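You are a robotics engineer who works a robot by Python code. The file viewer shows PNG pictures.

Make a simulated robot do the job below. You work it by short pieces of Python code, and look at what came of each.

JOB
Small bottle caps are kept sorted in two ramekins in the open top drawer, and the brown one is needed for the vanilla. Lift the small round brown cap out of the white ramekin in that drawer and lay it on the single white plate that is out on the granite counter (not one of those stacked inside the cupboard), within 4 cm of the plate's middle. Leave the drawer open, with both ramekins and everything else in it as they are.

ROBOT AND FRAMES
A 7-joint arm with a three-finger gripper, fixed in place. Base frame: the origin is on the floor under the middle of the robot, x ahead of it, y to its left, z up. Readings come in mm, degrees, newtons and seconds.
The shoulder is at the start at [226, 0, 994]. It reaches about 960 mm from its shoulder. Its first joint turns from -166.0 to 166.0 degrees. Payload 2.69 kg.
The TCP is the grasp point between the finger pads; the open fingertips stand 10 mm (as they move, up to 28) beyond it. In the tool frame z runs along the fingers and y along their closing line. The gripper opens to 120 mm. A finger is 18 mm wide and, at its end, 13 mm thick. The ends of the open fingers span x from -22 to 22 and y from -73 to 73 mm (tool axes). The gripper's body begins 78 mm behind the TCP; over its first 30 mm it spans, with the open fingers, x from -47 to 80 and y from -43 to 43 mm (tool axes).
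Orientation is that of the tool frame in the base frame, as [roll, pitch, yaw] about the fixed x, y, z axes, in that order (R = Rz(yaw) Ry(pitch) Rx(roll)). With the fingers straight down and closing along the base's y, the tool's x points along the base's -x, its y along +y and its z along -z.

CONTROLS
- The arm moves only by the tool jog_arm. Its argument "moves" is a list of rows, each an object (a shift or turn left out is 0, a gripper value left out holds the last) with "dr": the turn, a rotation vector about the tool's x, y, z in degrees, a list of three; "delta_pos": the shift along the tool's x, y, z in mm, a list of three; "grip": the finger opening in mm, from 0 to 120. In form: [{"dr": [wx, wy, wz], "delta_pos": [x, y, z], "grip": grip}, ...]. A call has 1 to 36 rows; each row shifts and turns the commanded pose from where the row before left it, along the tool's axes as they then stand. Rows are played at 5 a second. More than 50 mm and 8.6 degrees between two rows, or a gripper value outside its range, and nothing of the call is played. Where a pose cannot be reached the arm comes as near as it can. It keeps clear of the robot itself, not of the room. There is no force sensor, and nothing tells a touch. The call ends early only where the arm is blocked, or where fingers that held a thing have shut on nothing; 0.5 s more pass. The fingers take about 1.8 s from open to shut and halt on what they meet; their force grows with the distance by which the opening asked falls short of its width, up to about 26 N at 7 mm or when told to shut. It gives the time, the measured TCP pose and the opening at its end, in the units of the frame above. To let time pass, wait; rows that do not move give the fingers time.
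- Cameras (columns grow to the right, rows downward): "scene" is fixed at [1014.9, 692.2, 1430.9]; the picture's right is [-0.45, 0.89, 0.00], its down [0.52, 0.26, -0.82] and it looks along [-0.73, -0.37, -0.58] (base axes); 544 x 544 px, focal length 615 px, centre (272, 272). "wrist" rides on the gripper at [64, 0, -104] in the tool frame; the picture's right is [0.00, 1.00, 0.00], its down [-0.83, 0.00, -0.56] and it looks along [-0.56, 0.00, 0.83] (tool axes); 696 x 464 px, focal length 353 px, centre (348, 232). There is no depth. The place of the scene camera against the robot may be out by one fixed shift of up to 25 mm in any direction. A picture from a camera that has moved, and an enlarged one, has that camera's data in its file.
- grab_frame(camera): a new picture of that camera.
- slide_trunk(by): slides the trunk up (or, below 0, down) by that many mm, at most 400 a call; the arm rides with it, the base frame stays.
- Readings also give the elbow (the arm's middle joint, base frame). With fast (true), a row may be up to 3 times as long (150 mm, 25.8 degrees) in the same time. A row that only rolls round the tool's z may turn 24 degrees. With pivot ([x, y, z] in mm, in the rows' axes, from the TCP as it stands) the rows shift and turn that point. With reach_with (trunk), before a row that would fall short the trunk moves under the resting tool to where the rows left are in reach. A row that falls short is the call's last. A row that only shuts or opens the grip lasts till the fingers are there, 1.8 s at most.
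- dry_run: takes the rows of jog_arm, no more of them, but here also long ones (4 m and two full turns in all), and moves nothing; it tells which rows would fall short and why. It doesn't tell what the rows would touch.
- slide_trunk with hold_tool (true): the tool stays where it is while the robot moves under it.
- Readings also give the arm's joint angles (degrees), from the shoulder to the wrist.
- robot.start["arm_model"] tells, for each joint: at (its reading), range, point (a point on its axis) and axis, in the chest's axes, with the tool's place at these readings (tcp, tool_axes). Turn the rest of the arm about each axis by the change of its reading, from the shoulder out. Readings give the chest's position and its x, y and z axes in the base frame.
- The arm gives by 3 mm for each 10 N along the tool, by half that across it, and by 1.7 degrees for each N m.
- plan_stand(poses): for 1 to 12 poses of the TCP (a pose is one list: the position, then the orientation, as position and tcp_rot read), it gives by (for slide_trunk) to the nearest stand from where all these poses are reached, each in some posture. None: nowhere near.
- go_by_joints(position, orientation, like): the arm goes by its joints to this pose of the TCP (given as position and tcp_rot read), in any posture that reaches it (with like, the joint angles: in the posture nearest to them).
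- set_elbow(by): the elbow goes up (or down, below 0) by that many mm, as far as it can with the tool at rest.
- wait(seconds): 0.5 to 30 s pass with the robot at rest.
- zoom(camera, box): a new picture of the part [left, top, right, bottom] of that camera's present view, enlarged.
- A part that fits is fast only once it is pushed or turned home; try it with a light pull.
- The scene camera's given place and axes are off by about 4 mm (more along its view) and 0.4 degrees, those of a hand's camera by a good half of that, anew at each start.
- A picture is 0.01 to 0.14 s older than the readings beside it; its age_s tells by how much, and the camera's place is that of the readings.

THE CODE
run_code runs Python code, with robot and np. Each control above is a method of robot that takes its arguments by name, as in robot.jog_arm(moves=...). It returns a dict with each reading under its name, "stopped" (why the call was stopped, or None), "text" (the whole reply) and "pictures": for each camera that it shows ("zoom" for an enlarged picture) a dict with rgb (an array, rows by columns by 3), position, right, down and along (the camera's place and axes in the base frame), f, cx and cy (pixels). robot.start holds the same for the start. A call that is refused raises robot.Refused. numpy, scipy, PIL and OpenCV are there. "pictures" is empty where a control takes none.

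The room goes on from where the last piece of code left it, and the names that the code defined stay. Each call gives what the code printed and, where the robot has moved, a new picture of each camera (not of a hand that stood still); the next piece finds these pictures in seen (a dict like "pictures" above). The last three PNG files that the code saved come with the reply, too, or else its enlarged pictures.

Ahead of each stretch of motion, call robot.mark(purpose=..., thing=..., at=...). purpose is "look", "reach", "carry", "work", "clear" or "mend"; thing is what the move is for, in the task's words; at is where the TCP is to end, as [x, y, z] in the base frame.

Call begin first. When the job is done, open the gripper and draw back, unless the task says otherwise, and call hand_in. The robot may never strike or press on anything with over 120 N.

Request:
begin()

```text
The code runs in /workdir/runs/start0.
clock: 0.0
position: [236.8, 347.9, 1090.5]
tcp_rot: [180.0, 0.1, 180.0]
width: 119.9
joint angles: [-24.7, 115.5, -53.4, 107.9, -51.5, 112.3, -30.9]
elbow: [502.3, 159.5, 1169.5]
trunk travel left (down, up): [-571.0, 42.0]
chest position: [126.3, 0.5, 994.8]
chest axes: [[1.0, 0.0, 0.0], [0.0, 1.0, 0.0], [0.0, 0.0, 1.0]]
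at 0 s; pictures: scene, wrist
```

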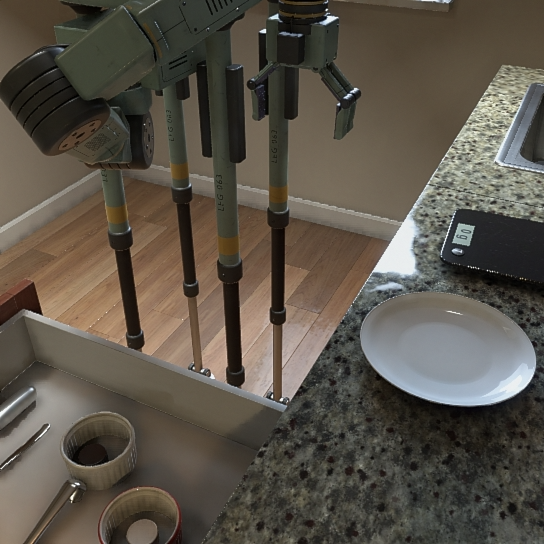

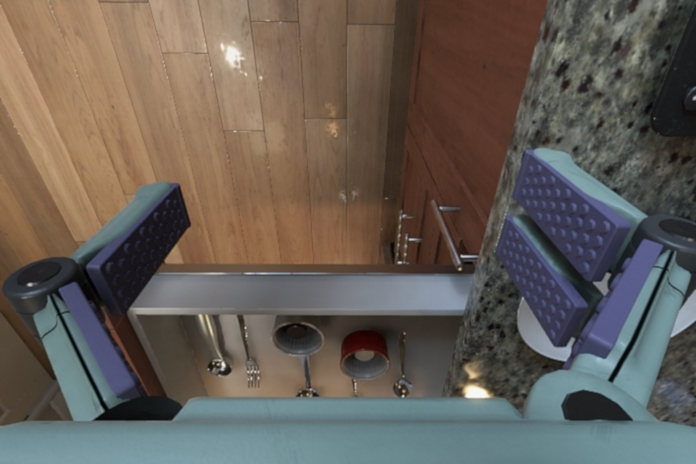

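```python
print({k:v for k,v in robot.start.items() if k not in('pictures',)})
for k,p in robot.start['pictures'].items():
    print(k,{a:b for a,b in p.items() if a!='rgb'})
from PIL import Image
z1=robot.zoom(camera='scene',box=[40,390,200,544])
z2=robot.zoom(camera='wrist',box=[250,290,410,410])
z3=robot.zoom(camera='scene',box=[344,250,544,450])
for z in (z1,z2,z3): print({a:b for a,b in z['pictures']['zoom'].items() if a!='rgb'}, z['pictures']['zoom']['rgb'].shape)
```

```text
{'stopped': None, 'text': 'clock: 0.0\nposition: [236.8, 347.9, 1090.5]\ntcp_rot: [180.0, 0.1, 180.0]\nwidth: 119.9\njoint angles: [-24.7, 115.5, -53.4, 107.9, -51.5, 112.3, -30.9]\nelbow: [502.3, 159.5, 1169.5]\ntrunk travel left (down, up): [-571.0, 42.0]\nchest position: [126.3, 0.5, 994.8]\nchest axes: [[1.0, 0.0, 0.0], [0.0, 1.0, 0.0], [0.0, 0.0, 1.0]]', 'clock': 0.0, 'position': [236.8, 347.9, 1090.5], 'tcp_rot': [180.0, 0.1, 180.0], 'width': 119.9, 'joint angles': [-24.7, 115.5, -53.4, 107.9, -51.5, 112.3, -30.9], 'elbow': [502.3, 159.5, 1169.5], 'trunk travel left (down, up)': [-571.0, 42.0], 'chest position': [126.3, 0.5, 994.8], 'chest axes': [[1.0, 0.0, 0.0], [0.0, 1.0, 0.0], [0.0, 0.0, 1.0]], 'arm_model': {'at': [-24.71, 115.51, -53.37, 107.93, -51.53, 112.31, -30.92], 'range': [[-164.0, 164.0], [-66.0, 124.0], [-147.0, 147.0], [2.0, 147.0], [-164.0, 164.0], [-115.0, 115.0], [-172.0, 172.0]], 'point': [[100.0, 0.0, 100.0], [100.0, 0.0, 0.0], [188.5, 40.7, 46.5], [375.1, 157.7, 174.1], [305.0, 231.9, 238.1], [110.7, 348.3, 331.0], [110.7, 348.3, 261.0]], 'axis': [[0.0, 0.0, -1.0], [0.418, -0.9085, 0.0], [0.8199, 0.3772, 0.4307], [-0.0647, -0.6865, 0.7243], [-0.7937, 0.4754, 0.3797], [-0.5138, -0.8579, -0.0001], [0.0, 0.0, -1.0]], 'slides': [False, False, False, False, False, False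, False], 'tcp': [110.7, 348.3, 95.6], 'tool_axes': [[-1.0, 0.0001, 0.0], [0.0001, 1.0, 0.0], [0.0, 0.0, -1.0]]}}
scene {'position': array([1014.9,  692.2, 1430.9]), 'right': array([-0.4508,  0.8926,  0.    ]), 'down': array([ 0.5151,  0.2602, -0.8167]), 'along': array([-0.729 , -0.3682, -0.5771]), 'f': 615.4, 'cx': 272.0, 'cy': 272.0, 'age_s': 0.033}
wrist {'position': array([ 172.8,  348.5, 1192.6]), 'right': array([-0.0044,  1.    ,  0.0019]), 'down': array([0.8322, 0.0026, 0.5546]), 'along': array([ 0.5546,  0.0041, -0.8322]), 'f': 353.1, 'cx': 348.0, 'cy': 232.0, 'age_s': 0.039}
{'position': array([1014.9,  692.2, 1430.9]), 'right': array([-0.4508,  0.8926,  0.    ]), 'down': array([ 0.5151,  0.2602, -0.8167]), 'along': array([-0.729 , -0.3682, -0.5771]), 'f': 2092.3, 'cx': 788.8, 'cy': -380.8, 'age_s': 0.033} (544, 544, 3)
{'position': array([ 172.8,  348.5, 1192.6]), 'right': array([-0.0044,  1.    ,  0.0019]), 'down': array([0.8322, 0.0026, 0.5546]), 'along': array([ 0.5546,  0.0041, -0.8322]), 'f': 1365.3, 'cx': 417.6, 'cy': -224.3, 'age_s': 0.039} (464, 696, 3)
{'position': array([1014.9,  692.2, 1430.9]), 'right': array([-0.4508,  0.8926,  0.    ]), 'down': array([ 0.5151,  0.2602, -0.8167]), 'along': array([-0.729 , -0.3682, -0.5771]), 'f': 1673.9, 'cx': -195.8, 'cy': 59.8, 'age_s': 0.033} (544, 544, 3)
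at 0 s; pictures: 002_zoom.png, 003_zoom.png, 004_zoom.png
```

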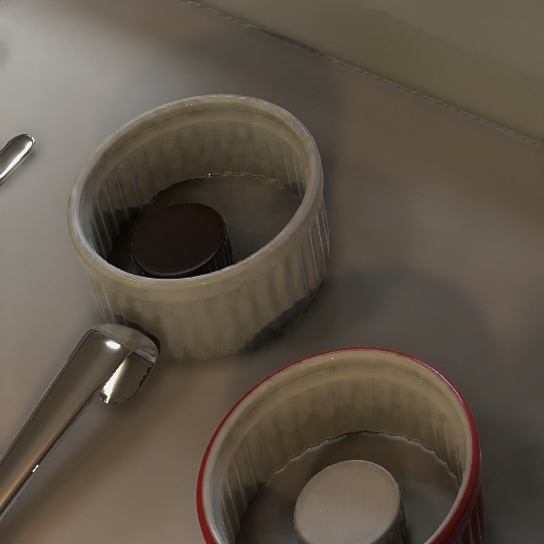

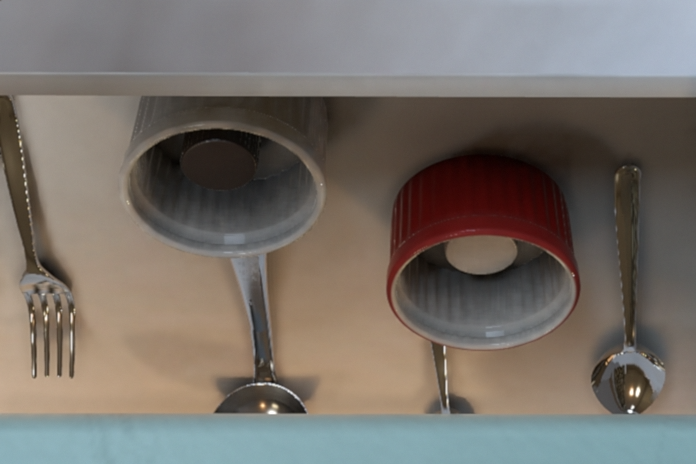

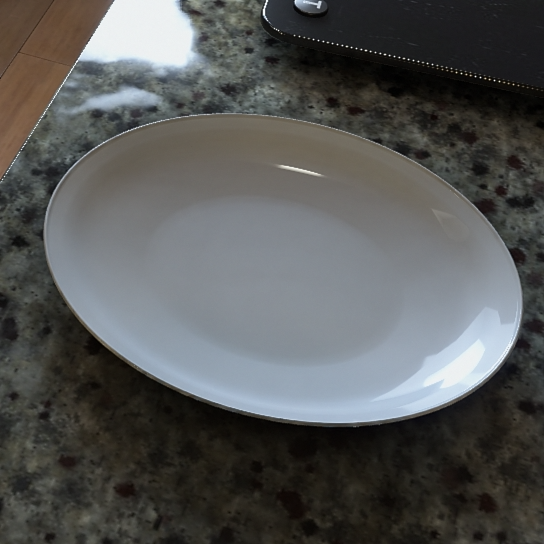

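```python
def ray(p,u,v):
    d=np.array(p['along'])+np.array(p['right'])*(u-p['cx'])/p['f']+np.array(p['down'])*(v-p['cy'])/p['f']
    return np.array(p['position'],float),d/np.linalg.norm(d)
def tri(*rs):
    A=np.zeros((3,3));b=np.zeros(3)
    for o,d in rs:
        M=np.eye(3)-np.outer(d,d);A+=M;b+=M@o
    x=np.linalg.solve(A,b)
    return x.round(1),[round(np.linalg.norm(np.cross(x-o,d)),1) for o,d in rs]
def onz(p,u,v,z):
    o,d=ray(p,u,v);return (o+d*(z-o[2])/d[2]).round(1)
def proj(p,x):
    r=np.array(x)-p['position'];zz=r@p['along']
    return np.array([p['cx']+p['f']*(r@p['right'])/zz,p['cy']+p['f']*(r@p['down'])/zz])
Z1,Z2,Z3=[z['pictures']['zoom'] for z in (z1,z2,z3)]
S0=robot.start['pictures']['scene'];W0=robot.start['pictures']['wrist']
print('cap',tri(ray(Z1,179,239),ray(Z2,218,164)))
print('rim',tri(ray(Z1,196,189),ray(Z2,223,187)))
print('whitecap',tri(ray(Z1,348,505),ray(Z2,481,251)))
zz=[robot.zoom(camera='wrist',box=[440,210,696,400]),robot.zoom(camera='wrist',box=[90,220,330,400]),robot.zoom(camera='scene',box=[0,260,300,544])]
```

```text
cap (array([660.9, 258.2, 779.3]), [np.float64(3.9), np.float64(3.9)])
rim (array([651.4, 263.2, 800.2]), [np.float64(4.3), np.float64(4.3)])
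whitecap (array([720.7, 379.7, 779.1]), [np.float64(2.4), np.float64(2.4)])
at 0 s; pictures: 005_zoom.png, 006_zoom.png, 007_zoom.png
```

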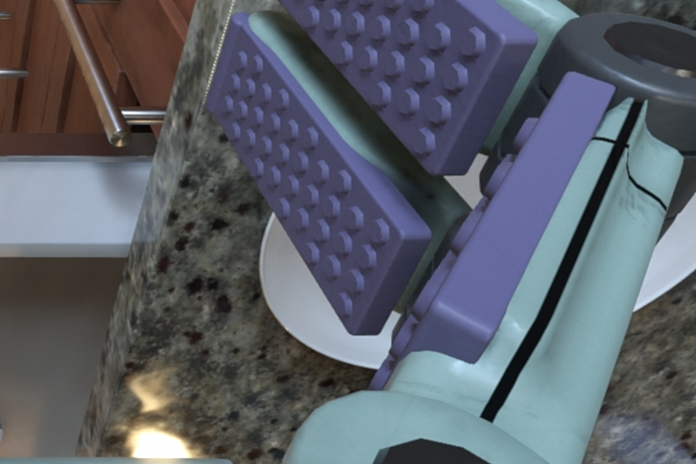

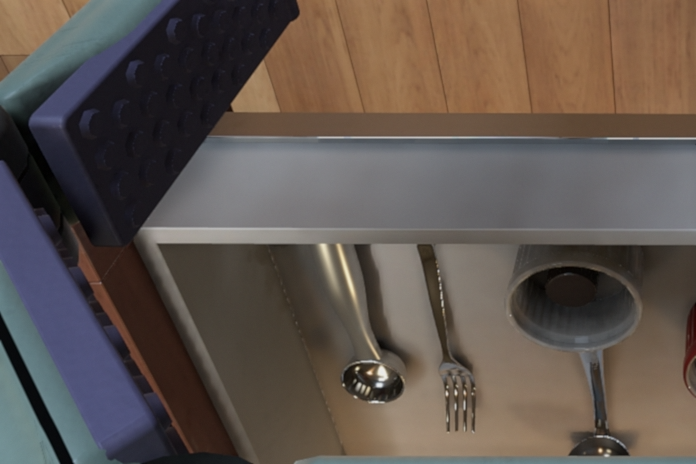

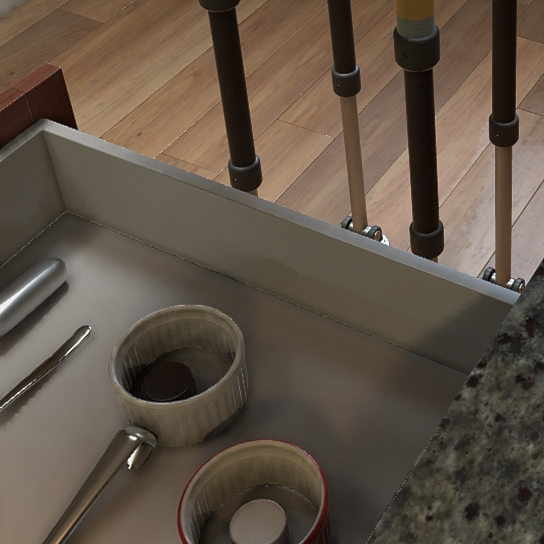

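```python
a=robot.zoom(camera='scene',box=[54,404,144,494])['pictures']['zoom']
b=robot.zoom(camera='wrist',box=[258,308,340,362])['pictures']['zoom']
c=robot.zoom(camera='scene',box=[225,0,385,160])['pictures']['zoom']
import cv2
def enh(p,name,g=0.6,s=1):
    im=(255*(p['rgb']/255.)**g).astype(np.uint8)
    if s!=1: im=cv2.resize(im,None,fx=s,fy=s,interpolation=cv2.INTER_CUBIC)
    Image.fromarray(im).save(name);return im
enh(a,'a.png',0.6,2);enh(b,'b.png',0.6,2);enh(c,'c.png',0.7,2)
```

```text
at 0 s; pictures: a.png, b.png, c.png
```

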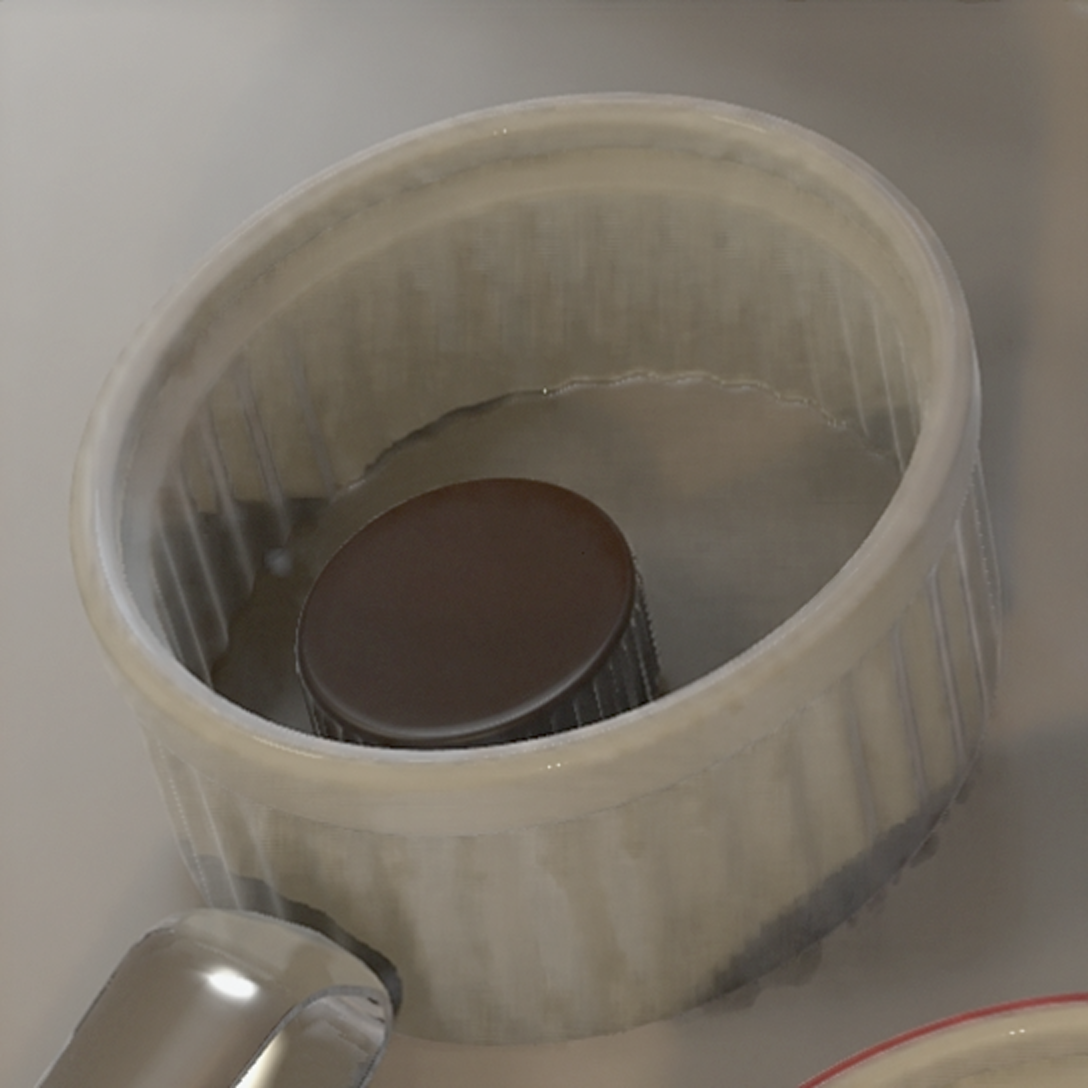

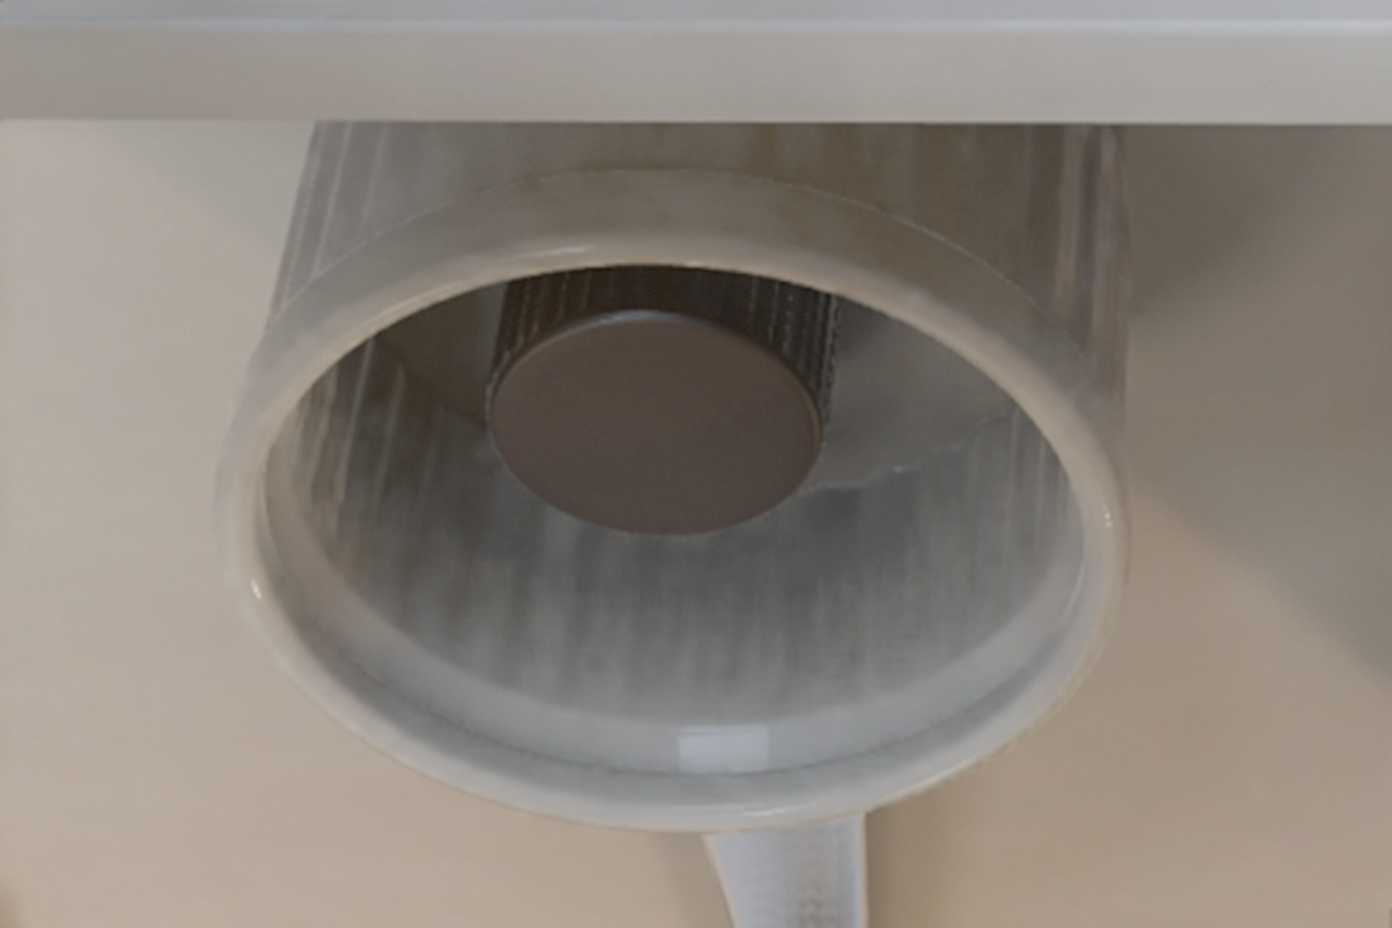

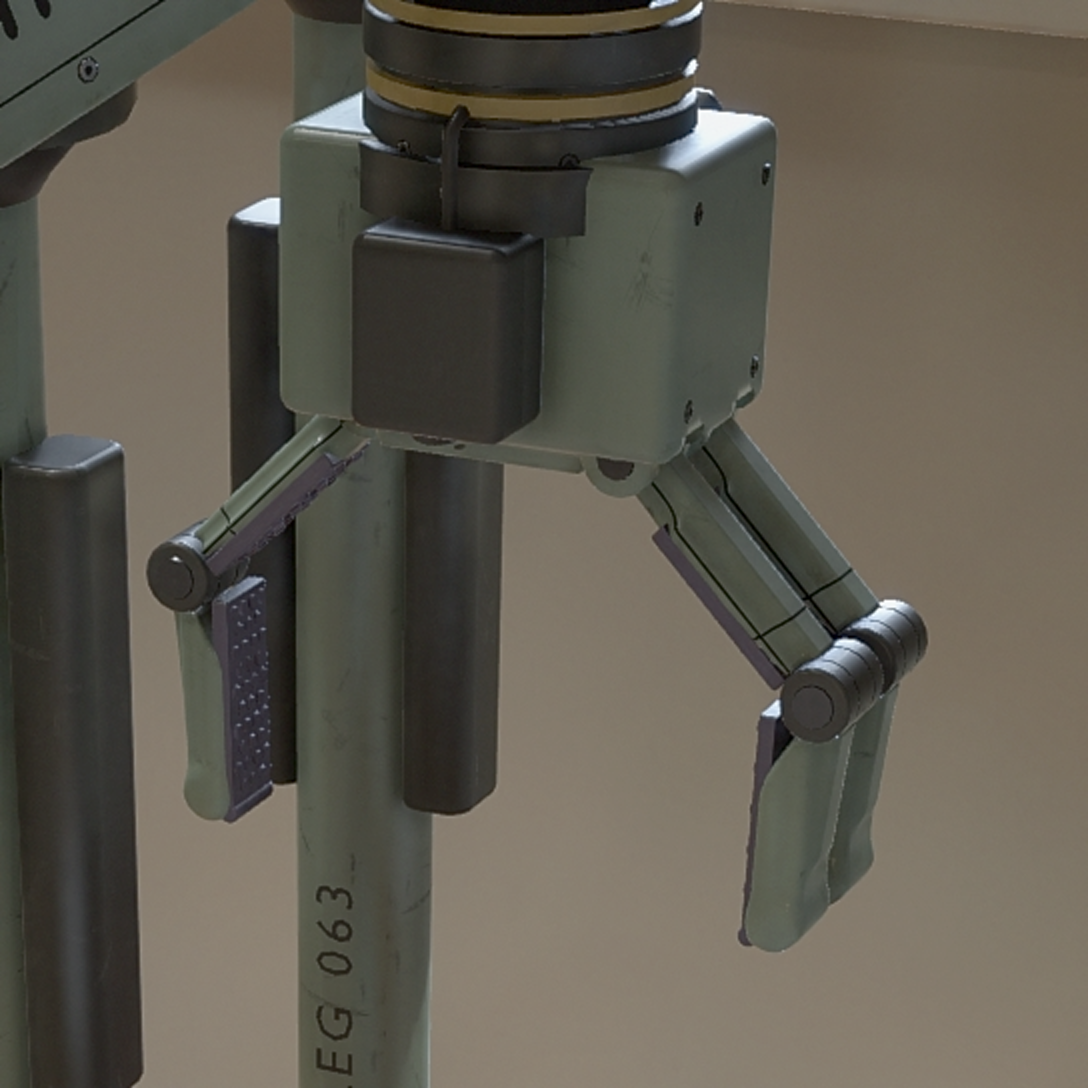

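```python
for X,uv in [((245.8,287.9,1080.5),(228,822)),((227.8,287.9,1080.5),(272,795)),((258.8,407.9,1080.5),(742,943))]:
    print(proj(c,X)*2,uv)
from scipy.optimize import least_squares
capA=np.array([(299,640),(320,575),(380,515),(440,487),(500,478),(570,490),(620,530),(636,580),(620,640),(570,695),(500,730),(430,742),(360,730),(315,695)])/2
capB=np.array([(487,412),(510,362),(570,323),(645,310),(720,322),(790,365),(823,430),(800,487),(740,523),(670,535),(590,522),(520,478)])/2
inA=np.array([(160,647),(215,692),(300,733),(400,749),(500,745),(600,722),(700,682),(800,610),(870,535),(910,455)])/2
inB=np.array([(300,405),(380,335),(480,290),(570,269),(650,265),(750,274),(850,302),(950,352),(1030,420)])/2
outA=np.array([(71,500),(100,390),(170,290),(280,197),(400,137),(520,101),(630,92),(740,106),(850,153),(930,230),(972,340)])/2
outB=np.array([(218,530),(250,625),(330,710),(450,785),(570,820),(690,832),(820,820),(950,778),(1060,700),(1125,580)])/2
def circ_res(p,pts,cen,r,sh=np.zeros(3)):
    out=[]
    for u,v in pts:
        o,d=ray(p,u,v);o=o+sh;q=o+d*(cen[2]-o[2])/d[2];out.append(np.linalg.norm(q[:2]-cen[:2])-r)
    return out
for nm,A_,B_,r0 in [('cap',capA,capB,17),('in',inA,inB,40),('out',outA,outB,45)]:
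    s=least_squares(lambda x:circ_res(a,A_,x[:3],x[3])+circ_res(b,B_,x[:3],x[3]),[655,260,790,r0]);print(nm,s.x.round(1),np.abs(s.fun).max().round(1))
    for p,P in((a,A_),(b,B_)):
        z=779 if nm=='cap' else 800
        s=least_squares(lambda x:circ_res(p,P,np.array([x[0],x[1],z]),x[2]),[655,260,r0]);print('  ',s.x.round(1),np.abs(s.fun).max().round(1))
Z6=zz[1]['pictures']['zoom'];Z7=zz[2]['pictures']['zoom'];Z5=zz[0]['pictures']['zoom']
print('drawer corner',tri(ray(Z6,158,244),ray(Z7,44,131)))
plA=np.array([(44,235),(60,185),(110,140),(170,119),(240,113),(320,123),(400,152),(470,202),(512,260),(522,310),(505,358),(450,404),(350,425),(270,418),(180,390),(100,340),(58,285)])
plB=np.array([(273,212),(262,240),(259,265),(266,300),(285,330),(320,353),(375,370),(640,309),(670,291),(694,272)])
s=least_squares(lambda x:circ_res(Z3,plA,x[:3],x[3])+circ_res(Z5,plB,x[:3],x[3]),[500,650,930,90]);print('plate',s.x.round(1),np.abs(s.fun).max().round(1))
for z in(900,920): print([onz(S0,*uv,z) for uv in[(205,542),(290,405),(410,215)]],[onz(W0,*uv,z) for uv in[(452,395),(560,0)]])
```

```text
[254.57471975 861.95691803] (228, 822)
[292.21091921 834.01917319] (272, 795)
[744.27526911 985.11780516] (742, 943)
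cap [659.7 257.5 779.3  17.5] 5.5
   [660.6 253.5  17.4] 0.3
   [658.8 262.3  17. ] 0.2
in [651.2 262.5 801.   40.1] 4.7
   [650.  256.6  42.4] 0.3
   [652.1 267.2  40.3] 0.2
out [650.  262.1 800.2  46.6] 6.9
   [651.  257.6  46.6] 0.2
   [651.7 266.8  44.6] 0.4
drawer corner (array([547.9,  48.4, 846.1]), [np.float64(5.5), np.float64(5.5)])
plate [423.7 627.2 933.3 102.4] 3.4
[array([757.3, 492.9, 900. ]), array([570.5, 490.8, 900. ]), array([ 85.6, 488.8, 900. ])] [array([649.3, 500.9, 900. ]), array([174.1, 496. , 900. ])]
[array([767. , 500.4, 920. ]), array([587.2, 498.4, 920. ]), array([120.6, 496.4, 920. ])] [array([616.8, 490.5, 920. ]), array([174., 486., 920.])]
at 0 s; pictures: none, as the robot has not moved
```

```python
from scipy.spatial.transform import Rotation as Rot
def RM(rpy): return Rot.from_euler('xyz',rpy,degrees=True)
cur={'p':np.array(robot.start['position']),'R':RM(robot.start['tcp_rot'])}
def upd(r):
    cur['p']=np.array(r['position']);cur['R']=RM(r['tcp_rot']);print(r['text'])
def rows_from(poses,grips=None):
    p,R=cur['p'],cur['R'];out=[]
    for i,(q,Q) in enumerate(poses):
        row={'delta_pos':[float(x) for x in R.inv().apply(np.array(q)-p)],'dr':[float(x) for x in (R.inv()*Q).as_rotvec(degrees=True)]}
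        if grips is not None and grips[i] is not None: row['grip']=float(grips[i])
        out.append(row);p,R=np.array(q,float),Q
    return out
def path(pts,Q,n,ease=True):
    # Bezier through control points
    P=[cur['p']]+[np.array(x,float) for x in pts];rv=(cur['R'].inv()*Q).as_rotvec()
    def bez(t):
        q=list(P)
        while len(q)>1:q=[(1-t)*q[i]+t*q[i+1] for i in range(len(q)-1)]
        return q[0]
    T=np.linspace(0,1,400);B=np.array([bez(t) for t in T]);L=np.r_[0,np.cumsum(np.linalg.norm(np.diff(B,axis=0),axis=1))];L/=L[-1]
    out=[]
    for i in range(1,n+1):
        s=i/n
        if ease: s=0.3*s+0.7*(3*s*s-2*s**3)
        out.append((bez(np.interp(s,L,T)),cur['R']*Rot.from_rotvec(rv*s)))
    return out
D=RM([180,0,180])
r=robot.dry_run(moves=rows_from([((632,268,900),D),((655,265,795),D),((655,265,900),D),((600,380,1020),D),((424,627,1020),D),((424,627,950),D)]));print(r['text'])
print(robot.plan_stand(poses=[[655,265,795,180,0,180],[424,627,950,180,0,180]])['text'])
```

```text
every row is in reach
by: 0.0
at 0 s; pictures: scene, wrist
```

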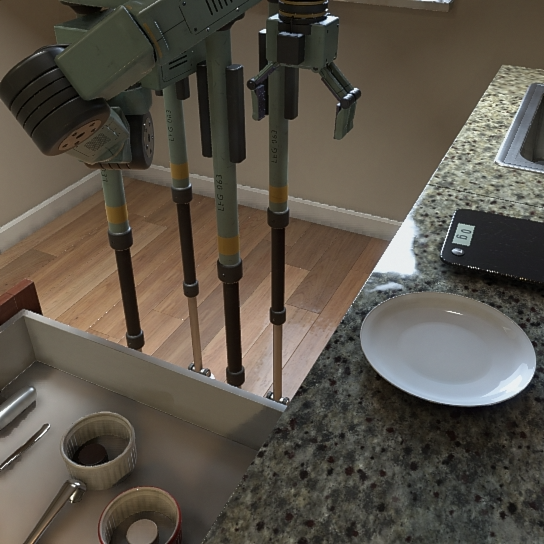

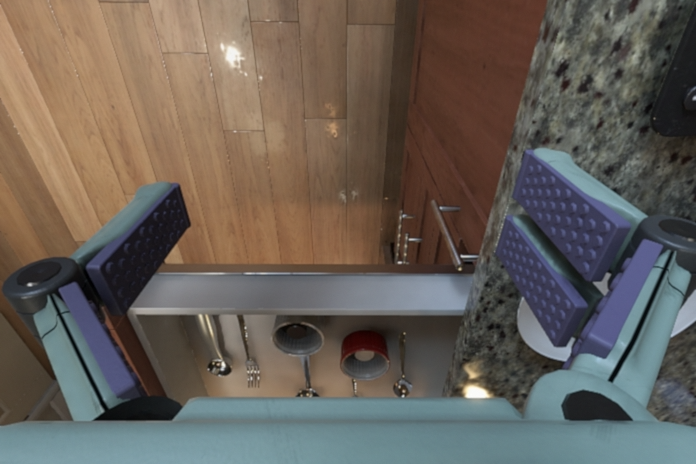

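```python
robot.mark(purpose='reach',thing='small round brown cap',at=[652,267,895])
ps=path([(630,272,1060),(652,267,895)],D,15)
r=robot.jog_arm(moves=rows_from(ps,[45]*15));upd(r)
```

```text
clock: 3.5
position: [650.3, 269.1, 894.2]
tcp_rot: [179.9, -0.2, 179.9]
width: 45.0
joint angles: [18.7, 101.9, -80.2, 99.1, -76.3, 97.6, -97.7]
elbow: [567.8, -79.3, 1076.0]
joints allow a turn about the tool's z of: [270.0, -70.0]
trunk travel left (down, up): [-571.0, 42.0]
chest position: [126.0, -0.9, 993.0]
chest axes: [[1.0, 0.0, -0.0001], [0.0, 1.0, 0.0], [0.0001, 0.0, 1.0]]
at 3 s; pictures: scene, wrist
```

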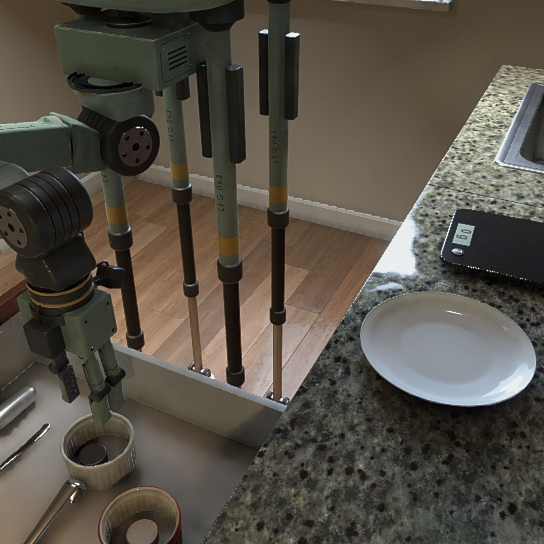

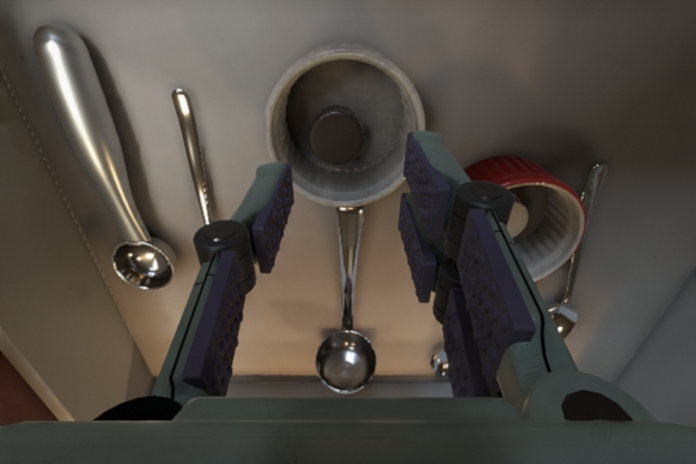

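```python
W1=seen['wrist'];S1=seen['scene']
d=robot.zoom(camera='wrist',box=[215,36,485,216])['pictures']['zoom']
e=robot.zoom(camera='scene',box=[30,345,180,495])['pictures']['zoom']
f=robot.zoom(camera='wrist',box=[190,110,520,330])['pictures']['zoom']
enh(d,'d.png',0.55,2);enh(e,'e.png',0.6,2);enh(f,'f.png',0.55,2)
print({k:v for k,v in d.items() if k!='rgb'})
```

```text
{'position': array([588. , 269.5, 997. ]), 'right': array([-0.006 ,  1.    ,  0.0011]), 'down': array([0.8336, 0.0044, 0.5523]), 'along': array([ 0.5523,  0.0043, -0.8336]), 'f': 910.2, 'cx': 342.8, 'cy': 505.2, 'age_s': 0.038}
at 3 s; pictures: d.png, e.png, f.png
```

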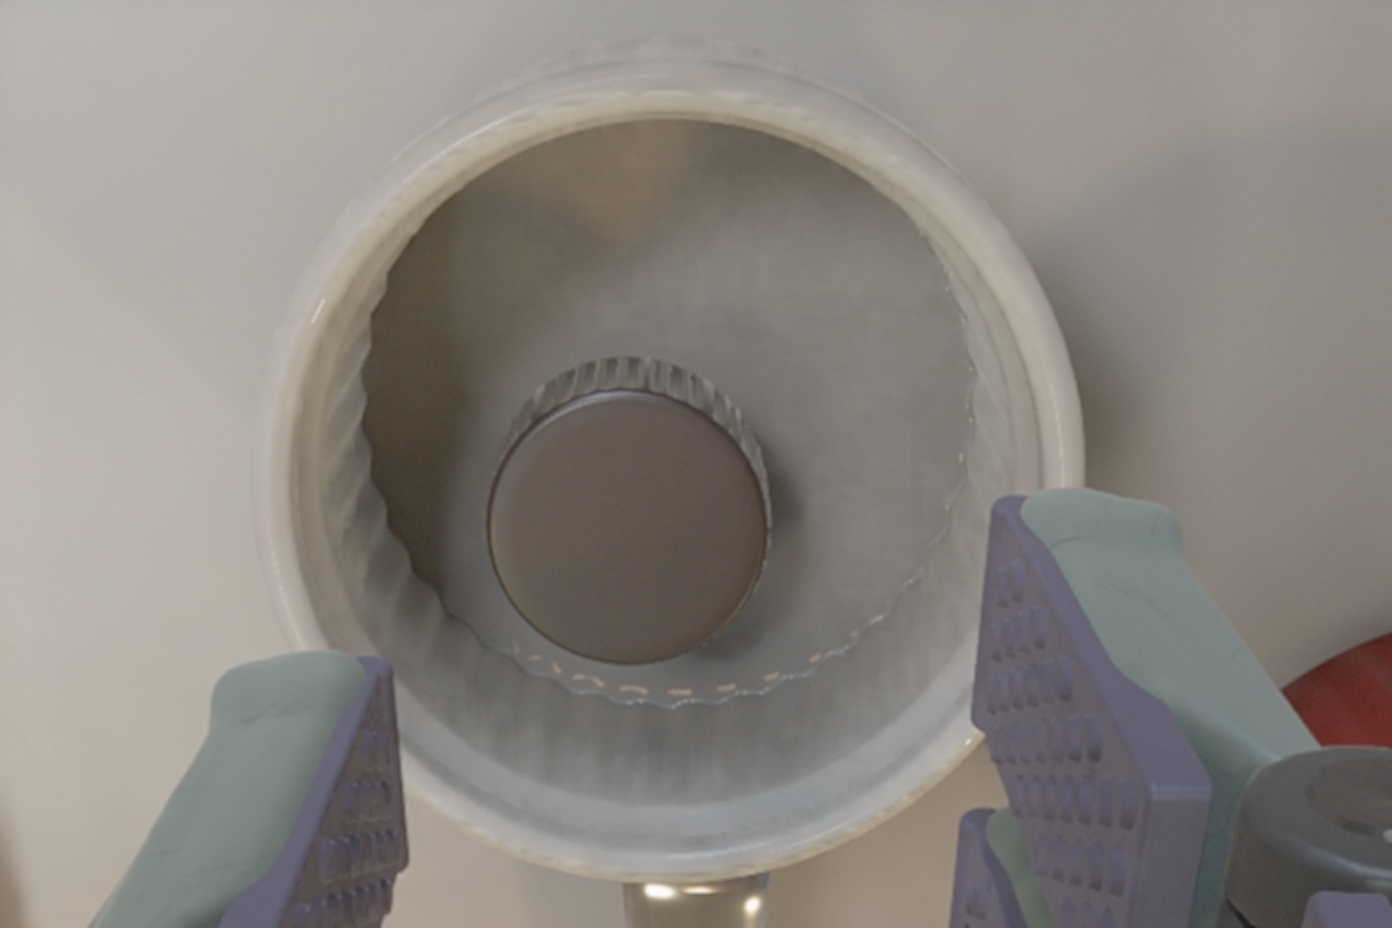

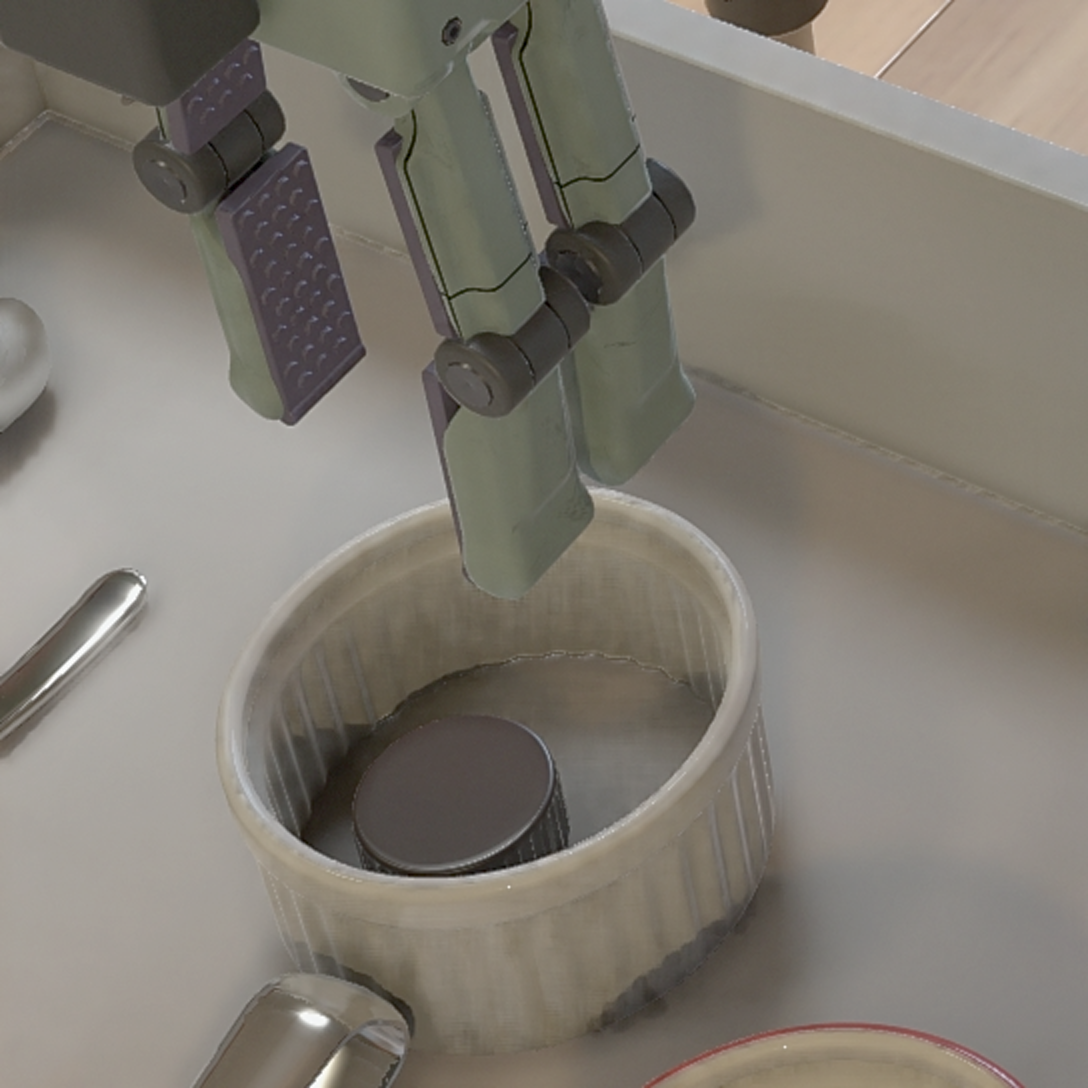

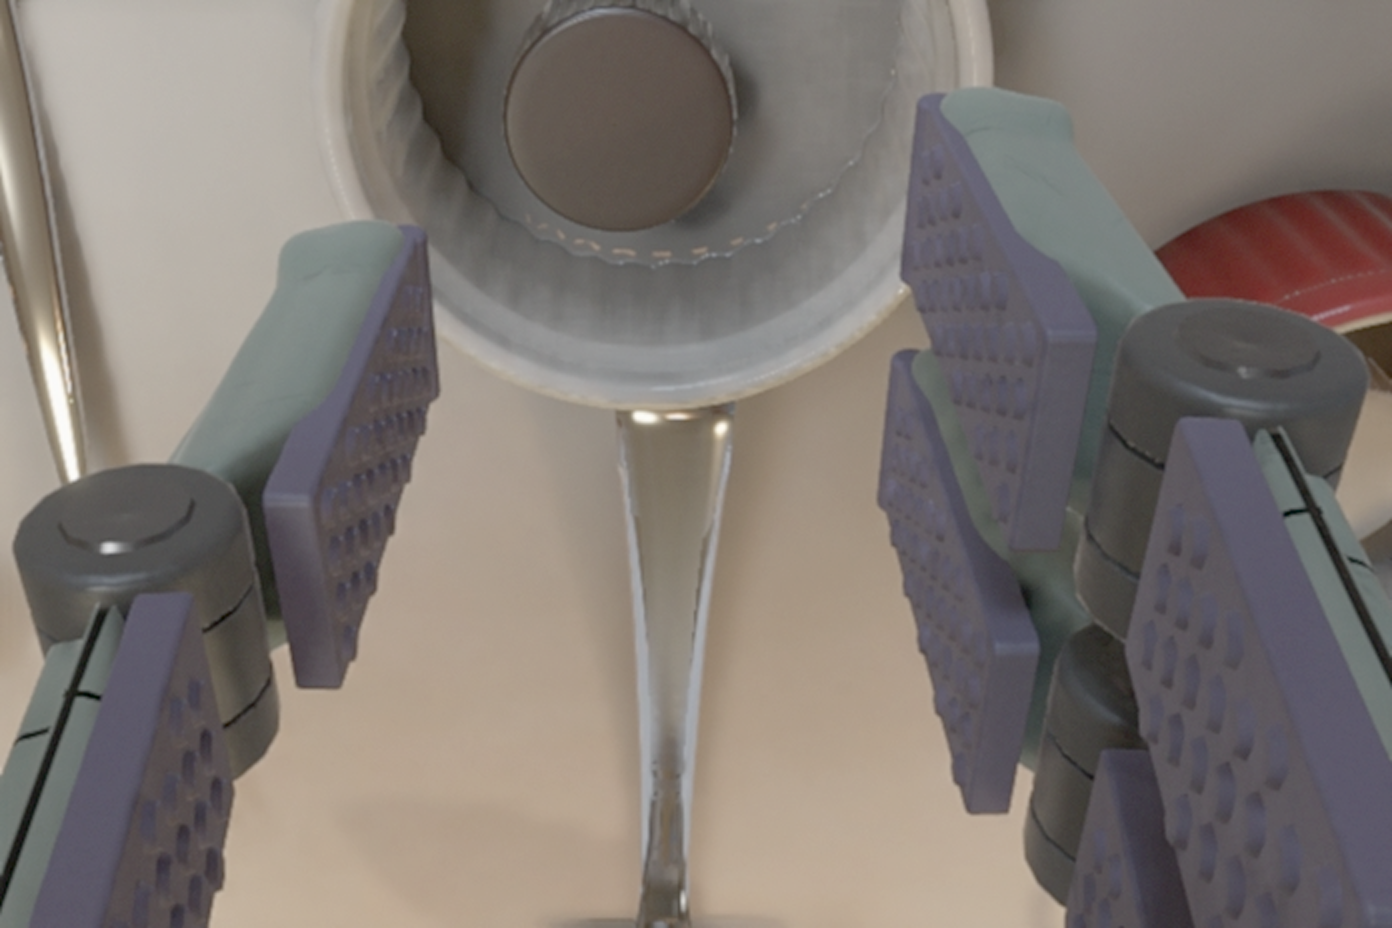

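```python
capD=np.array([(487,525),(497,472),(530,425),(580,396),(630,389),(685,401),(735,440),(762,490),(767,535),(752,590),(715,637),(670,659),(625,664),(570,651),(525,617),(495,570)])/2
outD=np.array([(251,490),(262,400),(300,290),(272,600),(480,836),(570,869),(670,881),(770,869),(880,825),(960,765),(1085,460),(1072,370),(1030,270),(970,190)])/2
floorD=np.array([(374,320),(362,385),(368,450),(388,520),(412,570),(445,610),(485,646),(530,673),(580,694),(670,708),(760,693),(810,672),(880,620),(920,572),(950,515),(968,450),(973,385),(965,320),(945,265)])/2
floorA=np.array([(225,645),(260,565),(335,495),(400,440),(470,408),(545,392),(640,374),(720,380),(800,402),(870,445)])/2
floorB=np.array([(820,490),(900,472),(960,445),(1005,412)])/2
stepD=np.array([(325,480),(345,580),(450,735),(550,787),(670,806),(790,785),(880,730),(1008,440)])/2
stepB=np.array([(330,570),(430,665),(550,712),(690,728),(850,705),(980,632),(1050,550)])/2
stepA=np.array([(160,490),(230,370),(330,280),(450,217),(600,188),(750,203),(850,260)])/2
capbotD=np.array([(530,396),(570,369),(630,356),(690,371),(735,405)])/2
for nm,B_,D_,r0 in [('cap',capB,capD,17),('out',outB,outD,45),('floor',floorB,floorD,38),('step',stepB,stepD,38)]:
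    s=least_squares(lambda x:circ_res(d,D_,x[:3],x[3])+circ_res(b,B_,x[:3],x[3]),[655,260,780,r0]);print(nm,s.x.round(1),np.abs(s.fun).max().round(1))
    s2=least_squares(lambda x:circ_res(d,D_,np.array([x[0],x[1],s.x[2]]),x[2]),[655,260,r0]);print('   D only',s2.x.round(1),np.abs(s2.fun).max().round(1))
    if nm=='cap':
        s3=least_squares(lambda x:circ_res(d,capbotD,np.array([s2.x[0],s2.x[1],x[0]]),s2.x[2]+0.3),[760]);print('cap bottom',s3.x)
# joint with scene shift
def res(x):
    sh=x[:3];out=[]
    for i,(A_,B_,D_) in enumerate([(capA,capB,capD),(outA,outB,outD),(floorA,floorB,floorD),(stepA,stepB,stepD)]):
        q=x[3+4*i:7+4*i]
        out+=circ_res(a,A_,q[:3],q[3],sh)+list(0.3*np.array(circ_res(b,B_,q[:3],q[3])))+circ_res(d,D_,q[:3],q[3])
    return out
s=least_squares(res,[0,0,0,660,262,779,17,651,267,800,45,651,267,765,38,651,267,795,38]);print(s.x[:3].round(1));print(s.x[3:].reshape(4,4).round(1));SH=s.x[:3]
def rs(p,u,v):
    o,dd=ray(p,u,v);return o+SH,dd
print('tip far',tri(rs(e,292/2,426/2),ray(d,409/2,866/2)));print('tip near',tri(rs(e,367/2,354/2),ray(d,392/2,660/2)))
for uv in [(409,866),(392,660),(215,690),(995,498),(973,722),(962,812),(1175,510)]:print(uv,onz(d,uv[0]/2,uv[1]/2,867)-cur['p'])
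print(onz(f,878/2,500/2,867)-cur['p'])
```

```text
cap [663.4 262.4 775.2  17.3] 1.0
   D only [663.6 263.   17.5] 0.2
cap bottom [760.80288408]
out [654.8 267.5 796.8  45.9] 2.0
   D only [655.  268.3  46.1] 0.4
floor [655.5 267.8 757.1  39.6] 1.1
   D only [655.6 267.9  39.7] 0.3
step [655.3 266.6 789.2  38.9] 2.1
   D only [655.3 267.8  39.3] 0.5
[ 0.8  6.7 -8.6]
[[663.8 262.9 774.6  17.4]
 [654.9 268.1 797.   46.1]
 [655.2 267.8 758.5  39.4]
 [654.9 268.  789.   39.6]]
tip far (array([663.8, 246.5, 860.3]), [np.float64(0.1), np.float64(0.1)])
tip near (array([645.2, 246.5, 860. ]), [np.float64(0.0), np.float64(0.0)])
(409, 866) [  9.9 -21.5 -27.2]
(392, 660) [ -8.  -21.4 -27.2]
(215, 690) [ -5.5 -35.2 -27.2]
(995, 498) [-20.7  23.1 -27.2]
(973, 722) [ -3.1  23.2 -27.2]
(962, 812) [  4.7  23.  -27.2]
(1175, 510) [-19.9  36.3 -27.2]
[ 21.9  23.1 -27.2]
at 3 s; pictures: none, as the robot has not moved
```

```python
def tool(x): return cur['p']+cur['R'].apply(x)
def cam(p,sh,rv):
    q=dict(p);R=Rot.from_rotvec(np.radians(rv));q['position']=p['position']+sh
    for k in('right','down','along'):q[k]=R.apply(p[k])
    return q
def pres(p,X,u,v):
    dep=(np.array(X)-p['position'])@p['along'];return list((proj(p,X)-[u,v])*dep/p['f'])
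def res(x):
    sh,rv,wh,wv,tz=x[:3],x[3:6],x[6:9],x[9:12],x[12];out=list(sh/15)+list(rv/0.3)+list(wh/1.5)+list(wv/0.2)+[(tz-27.5)/0.7]
    A,E,C=[cam(p,sh,rv) for p in(a,e,c)];B,Dd=[cam(p,wh,wv) for p in(b,d)]
    o=[]
    for i,(A_,B_,D_) in enumerate([(capA,capB,capD),(outA,outB,outD),(floorA,floorB,floorD),(stepA,stepB,stepD)]):
        q=x[13+4*i:17+4*i];w=[1,0.5,0.7,0.3][i]
        o+=list(w*np.array(circ_res(A,A_,q[:3],q[3])+circ_res(B,B_,q[:3],q[3])+circ_res(Dd,D_,q[:3],q[3])))
    o+=pres(E,tool([-9,-22.5,tz]),146,213)+pres(E,tool([9,-22.5,tz]),183.5,177)
    o+=pres(Dd,tool([-9,-22.5,tz]),204.5,433)+pres(Dd,tool([9,-22.5,tz]),196,330)+pres(Dd,tool([22,22.5,tz]),497.5,249)+pres(Dd,tool([4,22.5,tz]),486.5,361)+pres(Dd,tool([-4,22.5,tz]),481,406)
    for X,uv in [((245.8,287.9,1080.5),(228,822)),((227.8,287.9,1080.5),(272,795)),((258.8,407.9,1080.5),(742,943))]:o+=list(0.5*np.array(pres(C,X,uv[0]/2,uv[1]/2)))
    return out+list(np.array(o)/0.5)
s=least_squares(res,[0]*12+[27.5,660,262,779,17,651,267,800,45,651,267,765,38,651,267,795,38]);X=s.x
print(X[:13].round(2));G=X[13:].reshape(4,4);print(G.round(1));print(s.fun[-20:].round(1))
sp=least_squares(lambda x:circ_res(cam(Z3,X[:3],X[3:6]),plA,x[:3],x[3])+circ_res(cam(Z5,X[6:9],X[9:12]),plB,x[:3],x[3]),[500,650,930,90]);print('plate',sp.x.round(1),np.abs(sp.fun).max().round(1))
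capc=G[0,:2];rc=G[0,3];ramc=G[2,:2];Rin=G[2,3]
best=[]
for ang in range(-20,65,5):
    ee=np.array([-np.sin(np.radians(ang)),np.cos(np.radians(ang))]);nn=np.array([ee[1],-ee[0]])
    cn,ce=(capc-ramc)@nn,(capc-ramc)@ee;bb=None
    for w in np.arange(36,46,0.5):
        for gn in np.arange(-2,10,0.5):
            for ge in np.arange(-10,3,0.25):
                if abs(cn-gn)>5.5: continue
                cl=[Rin-np.hypot(abs(gn)+22,ge+w/2+13),Rin-np.hypot(abs(gn)+9,ge-w/2-13),ge+w/2-ce-rc,ce-rc-(ge-w/2)]
                if bb is None or min(cl)>bb[0]:bb=(min(cl),w,gn,ge,cn-gn,ramc+gn*nn+ge*ee)
    print(ang,[np.round(x,1).tolist() for x in bb])
```

```text
[ -9.62  -1.66 -12.1   -0.06  -0.08  -0.11  -3.01  -0.97   1.27   0.06
  -0.42   0.14  27.56]
[[660.  262.7 783.   17. ]
 [651.1 267.6 805.4  44.7]
 [651.8 267.3 767.8  38.2]
 [651.2 267.2 797.8  38.2]]
[ 0.9 -0.1  0.6 -0.3  0.2 -0.4  0.1 -0.  -0.3  0.2 -0.6  0.4 -0.4  0.4
  1.5 -0.2  0.3 -0.4 -1.9  0. ]
plate [431.1 628.5 934.4  99.7] 1.7
-20 [-0.3, 36.0, 4.0, -2.8, 5.3, [654.6, 263.4]]
-15 [0.0, 36.0, 4.0, -3.2, 5.2, [654.8, 263.1]]
-10 [0.6, 36.0, 3.5, -3.5, 5.4, [654.6, 263.3]]
-5 [0.8, 36.0, 3.5, -4.0, 5.1, [654.9, 263.0]]
0 [0.7, 36.0, 3.0, -4.5, 5.2, [654.8, 262.8]]
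5 [0.4, 36.0, 2.5, -5.0, 5.3, [654.7, 262.5]]
10 [0.2, 36.0, 2.0, -5.2, 5.3, [654.7, 262.5]]
15 [-0.0, 36.0, 1.5, -5.8, 5.3, [654.7, 262.1]]
20 [-0.2, 36.0, 1.0, -6.0, 5.2, [654.8, 262.0]]
25 [-0.5, 36.0, 0.5, -6.2, 5.0, [654.9, 261.9]]
30 [-0.6, 36.0, 0.0, -6.8, 4.8, [655.2, 261.5]]
35 [-0.8, 36.0, -0.5, -6.8, 4.6, [655.3, 261.5]]
40 [-0.9, 36.0, 0.0, -7.0, 3.4, [656.3, 261.9]]
45 [-1.1, 36.0, 0.0, -7.2, 2.6, [656.9, 262.2]]
50 [-1.1, 36.0, 0.0, -7.2, 1.8, [657.3, 262.6]]
55 [-1.2, 36.0, 0.0, -7.2, 0.9, [657.7, 263.1]]
60 [-1.2, 36.0, -0.5, -7.2, 0.6, [657.8, 263.2]]
at 3 s; pictures: none, as the robot has not moved
```

```python
P1=dict(cur)
DG=RM([180,0,175])
robot.mark(purpose='reach',thing='small round brown cap',at=[655,263.2,842])
ps=path([(655,263.2,875),(655,263.2,842)],DG,5)
r=robot.jog_arm(moves=rows_from(ps,[38]*5));upd(r)
g=robot.zoom(camera='wrist',box=[168,60,528,300])['pictures']['zoom']
h=robot.zoom(camera='scene',box=[40,375,160,495])['pictures']['zoom']
enh(g,'g.png',0.55,2);enh(h,'h.png',0.6,2)
print({k:v for k,v in g.items() if k!='rgb'})
```

```text
clock: 4.8
position: [655.8, 262.3, 842.6]
tcp_rot: [-180.0, -0.2, 175.4]
width: 38.0
joint angles: [20.1, 98.5, -84.6, 101.4, -80.4, 93.5, -93.4]
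elbow: [570.2, -88.8, 1049.6]
joints allow a turn about the tool's z of: [270.0, -80.0]
trunk travel left (down, up): [-571.0, 42.0]
chest position: [125.9, -0.9, 993.0]
chest axes: [[1.0, 0.0, 0.0], [0.0, 1.0, 0.0], [0.0, 0.0, 1.0]]
{'position': array([592.6, 268.2, 946.9]), 'right': array([7.650e-02, 9.971e-01, 1.000e-04]), 'down': array([ 0.8303, -0.0638,  0.5536]), 'along': array([ 0.5521, -0.0422, -0.8328]), 'f': 682.6, 'cx': 348.0, 'cy': 332.5, 'age_s': 0.037}
at 5 s; pictures: scene, wrist, g.png, h.png
```

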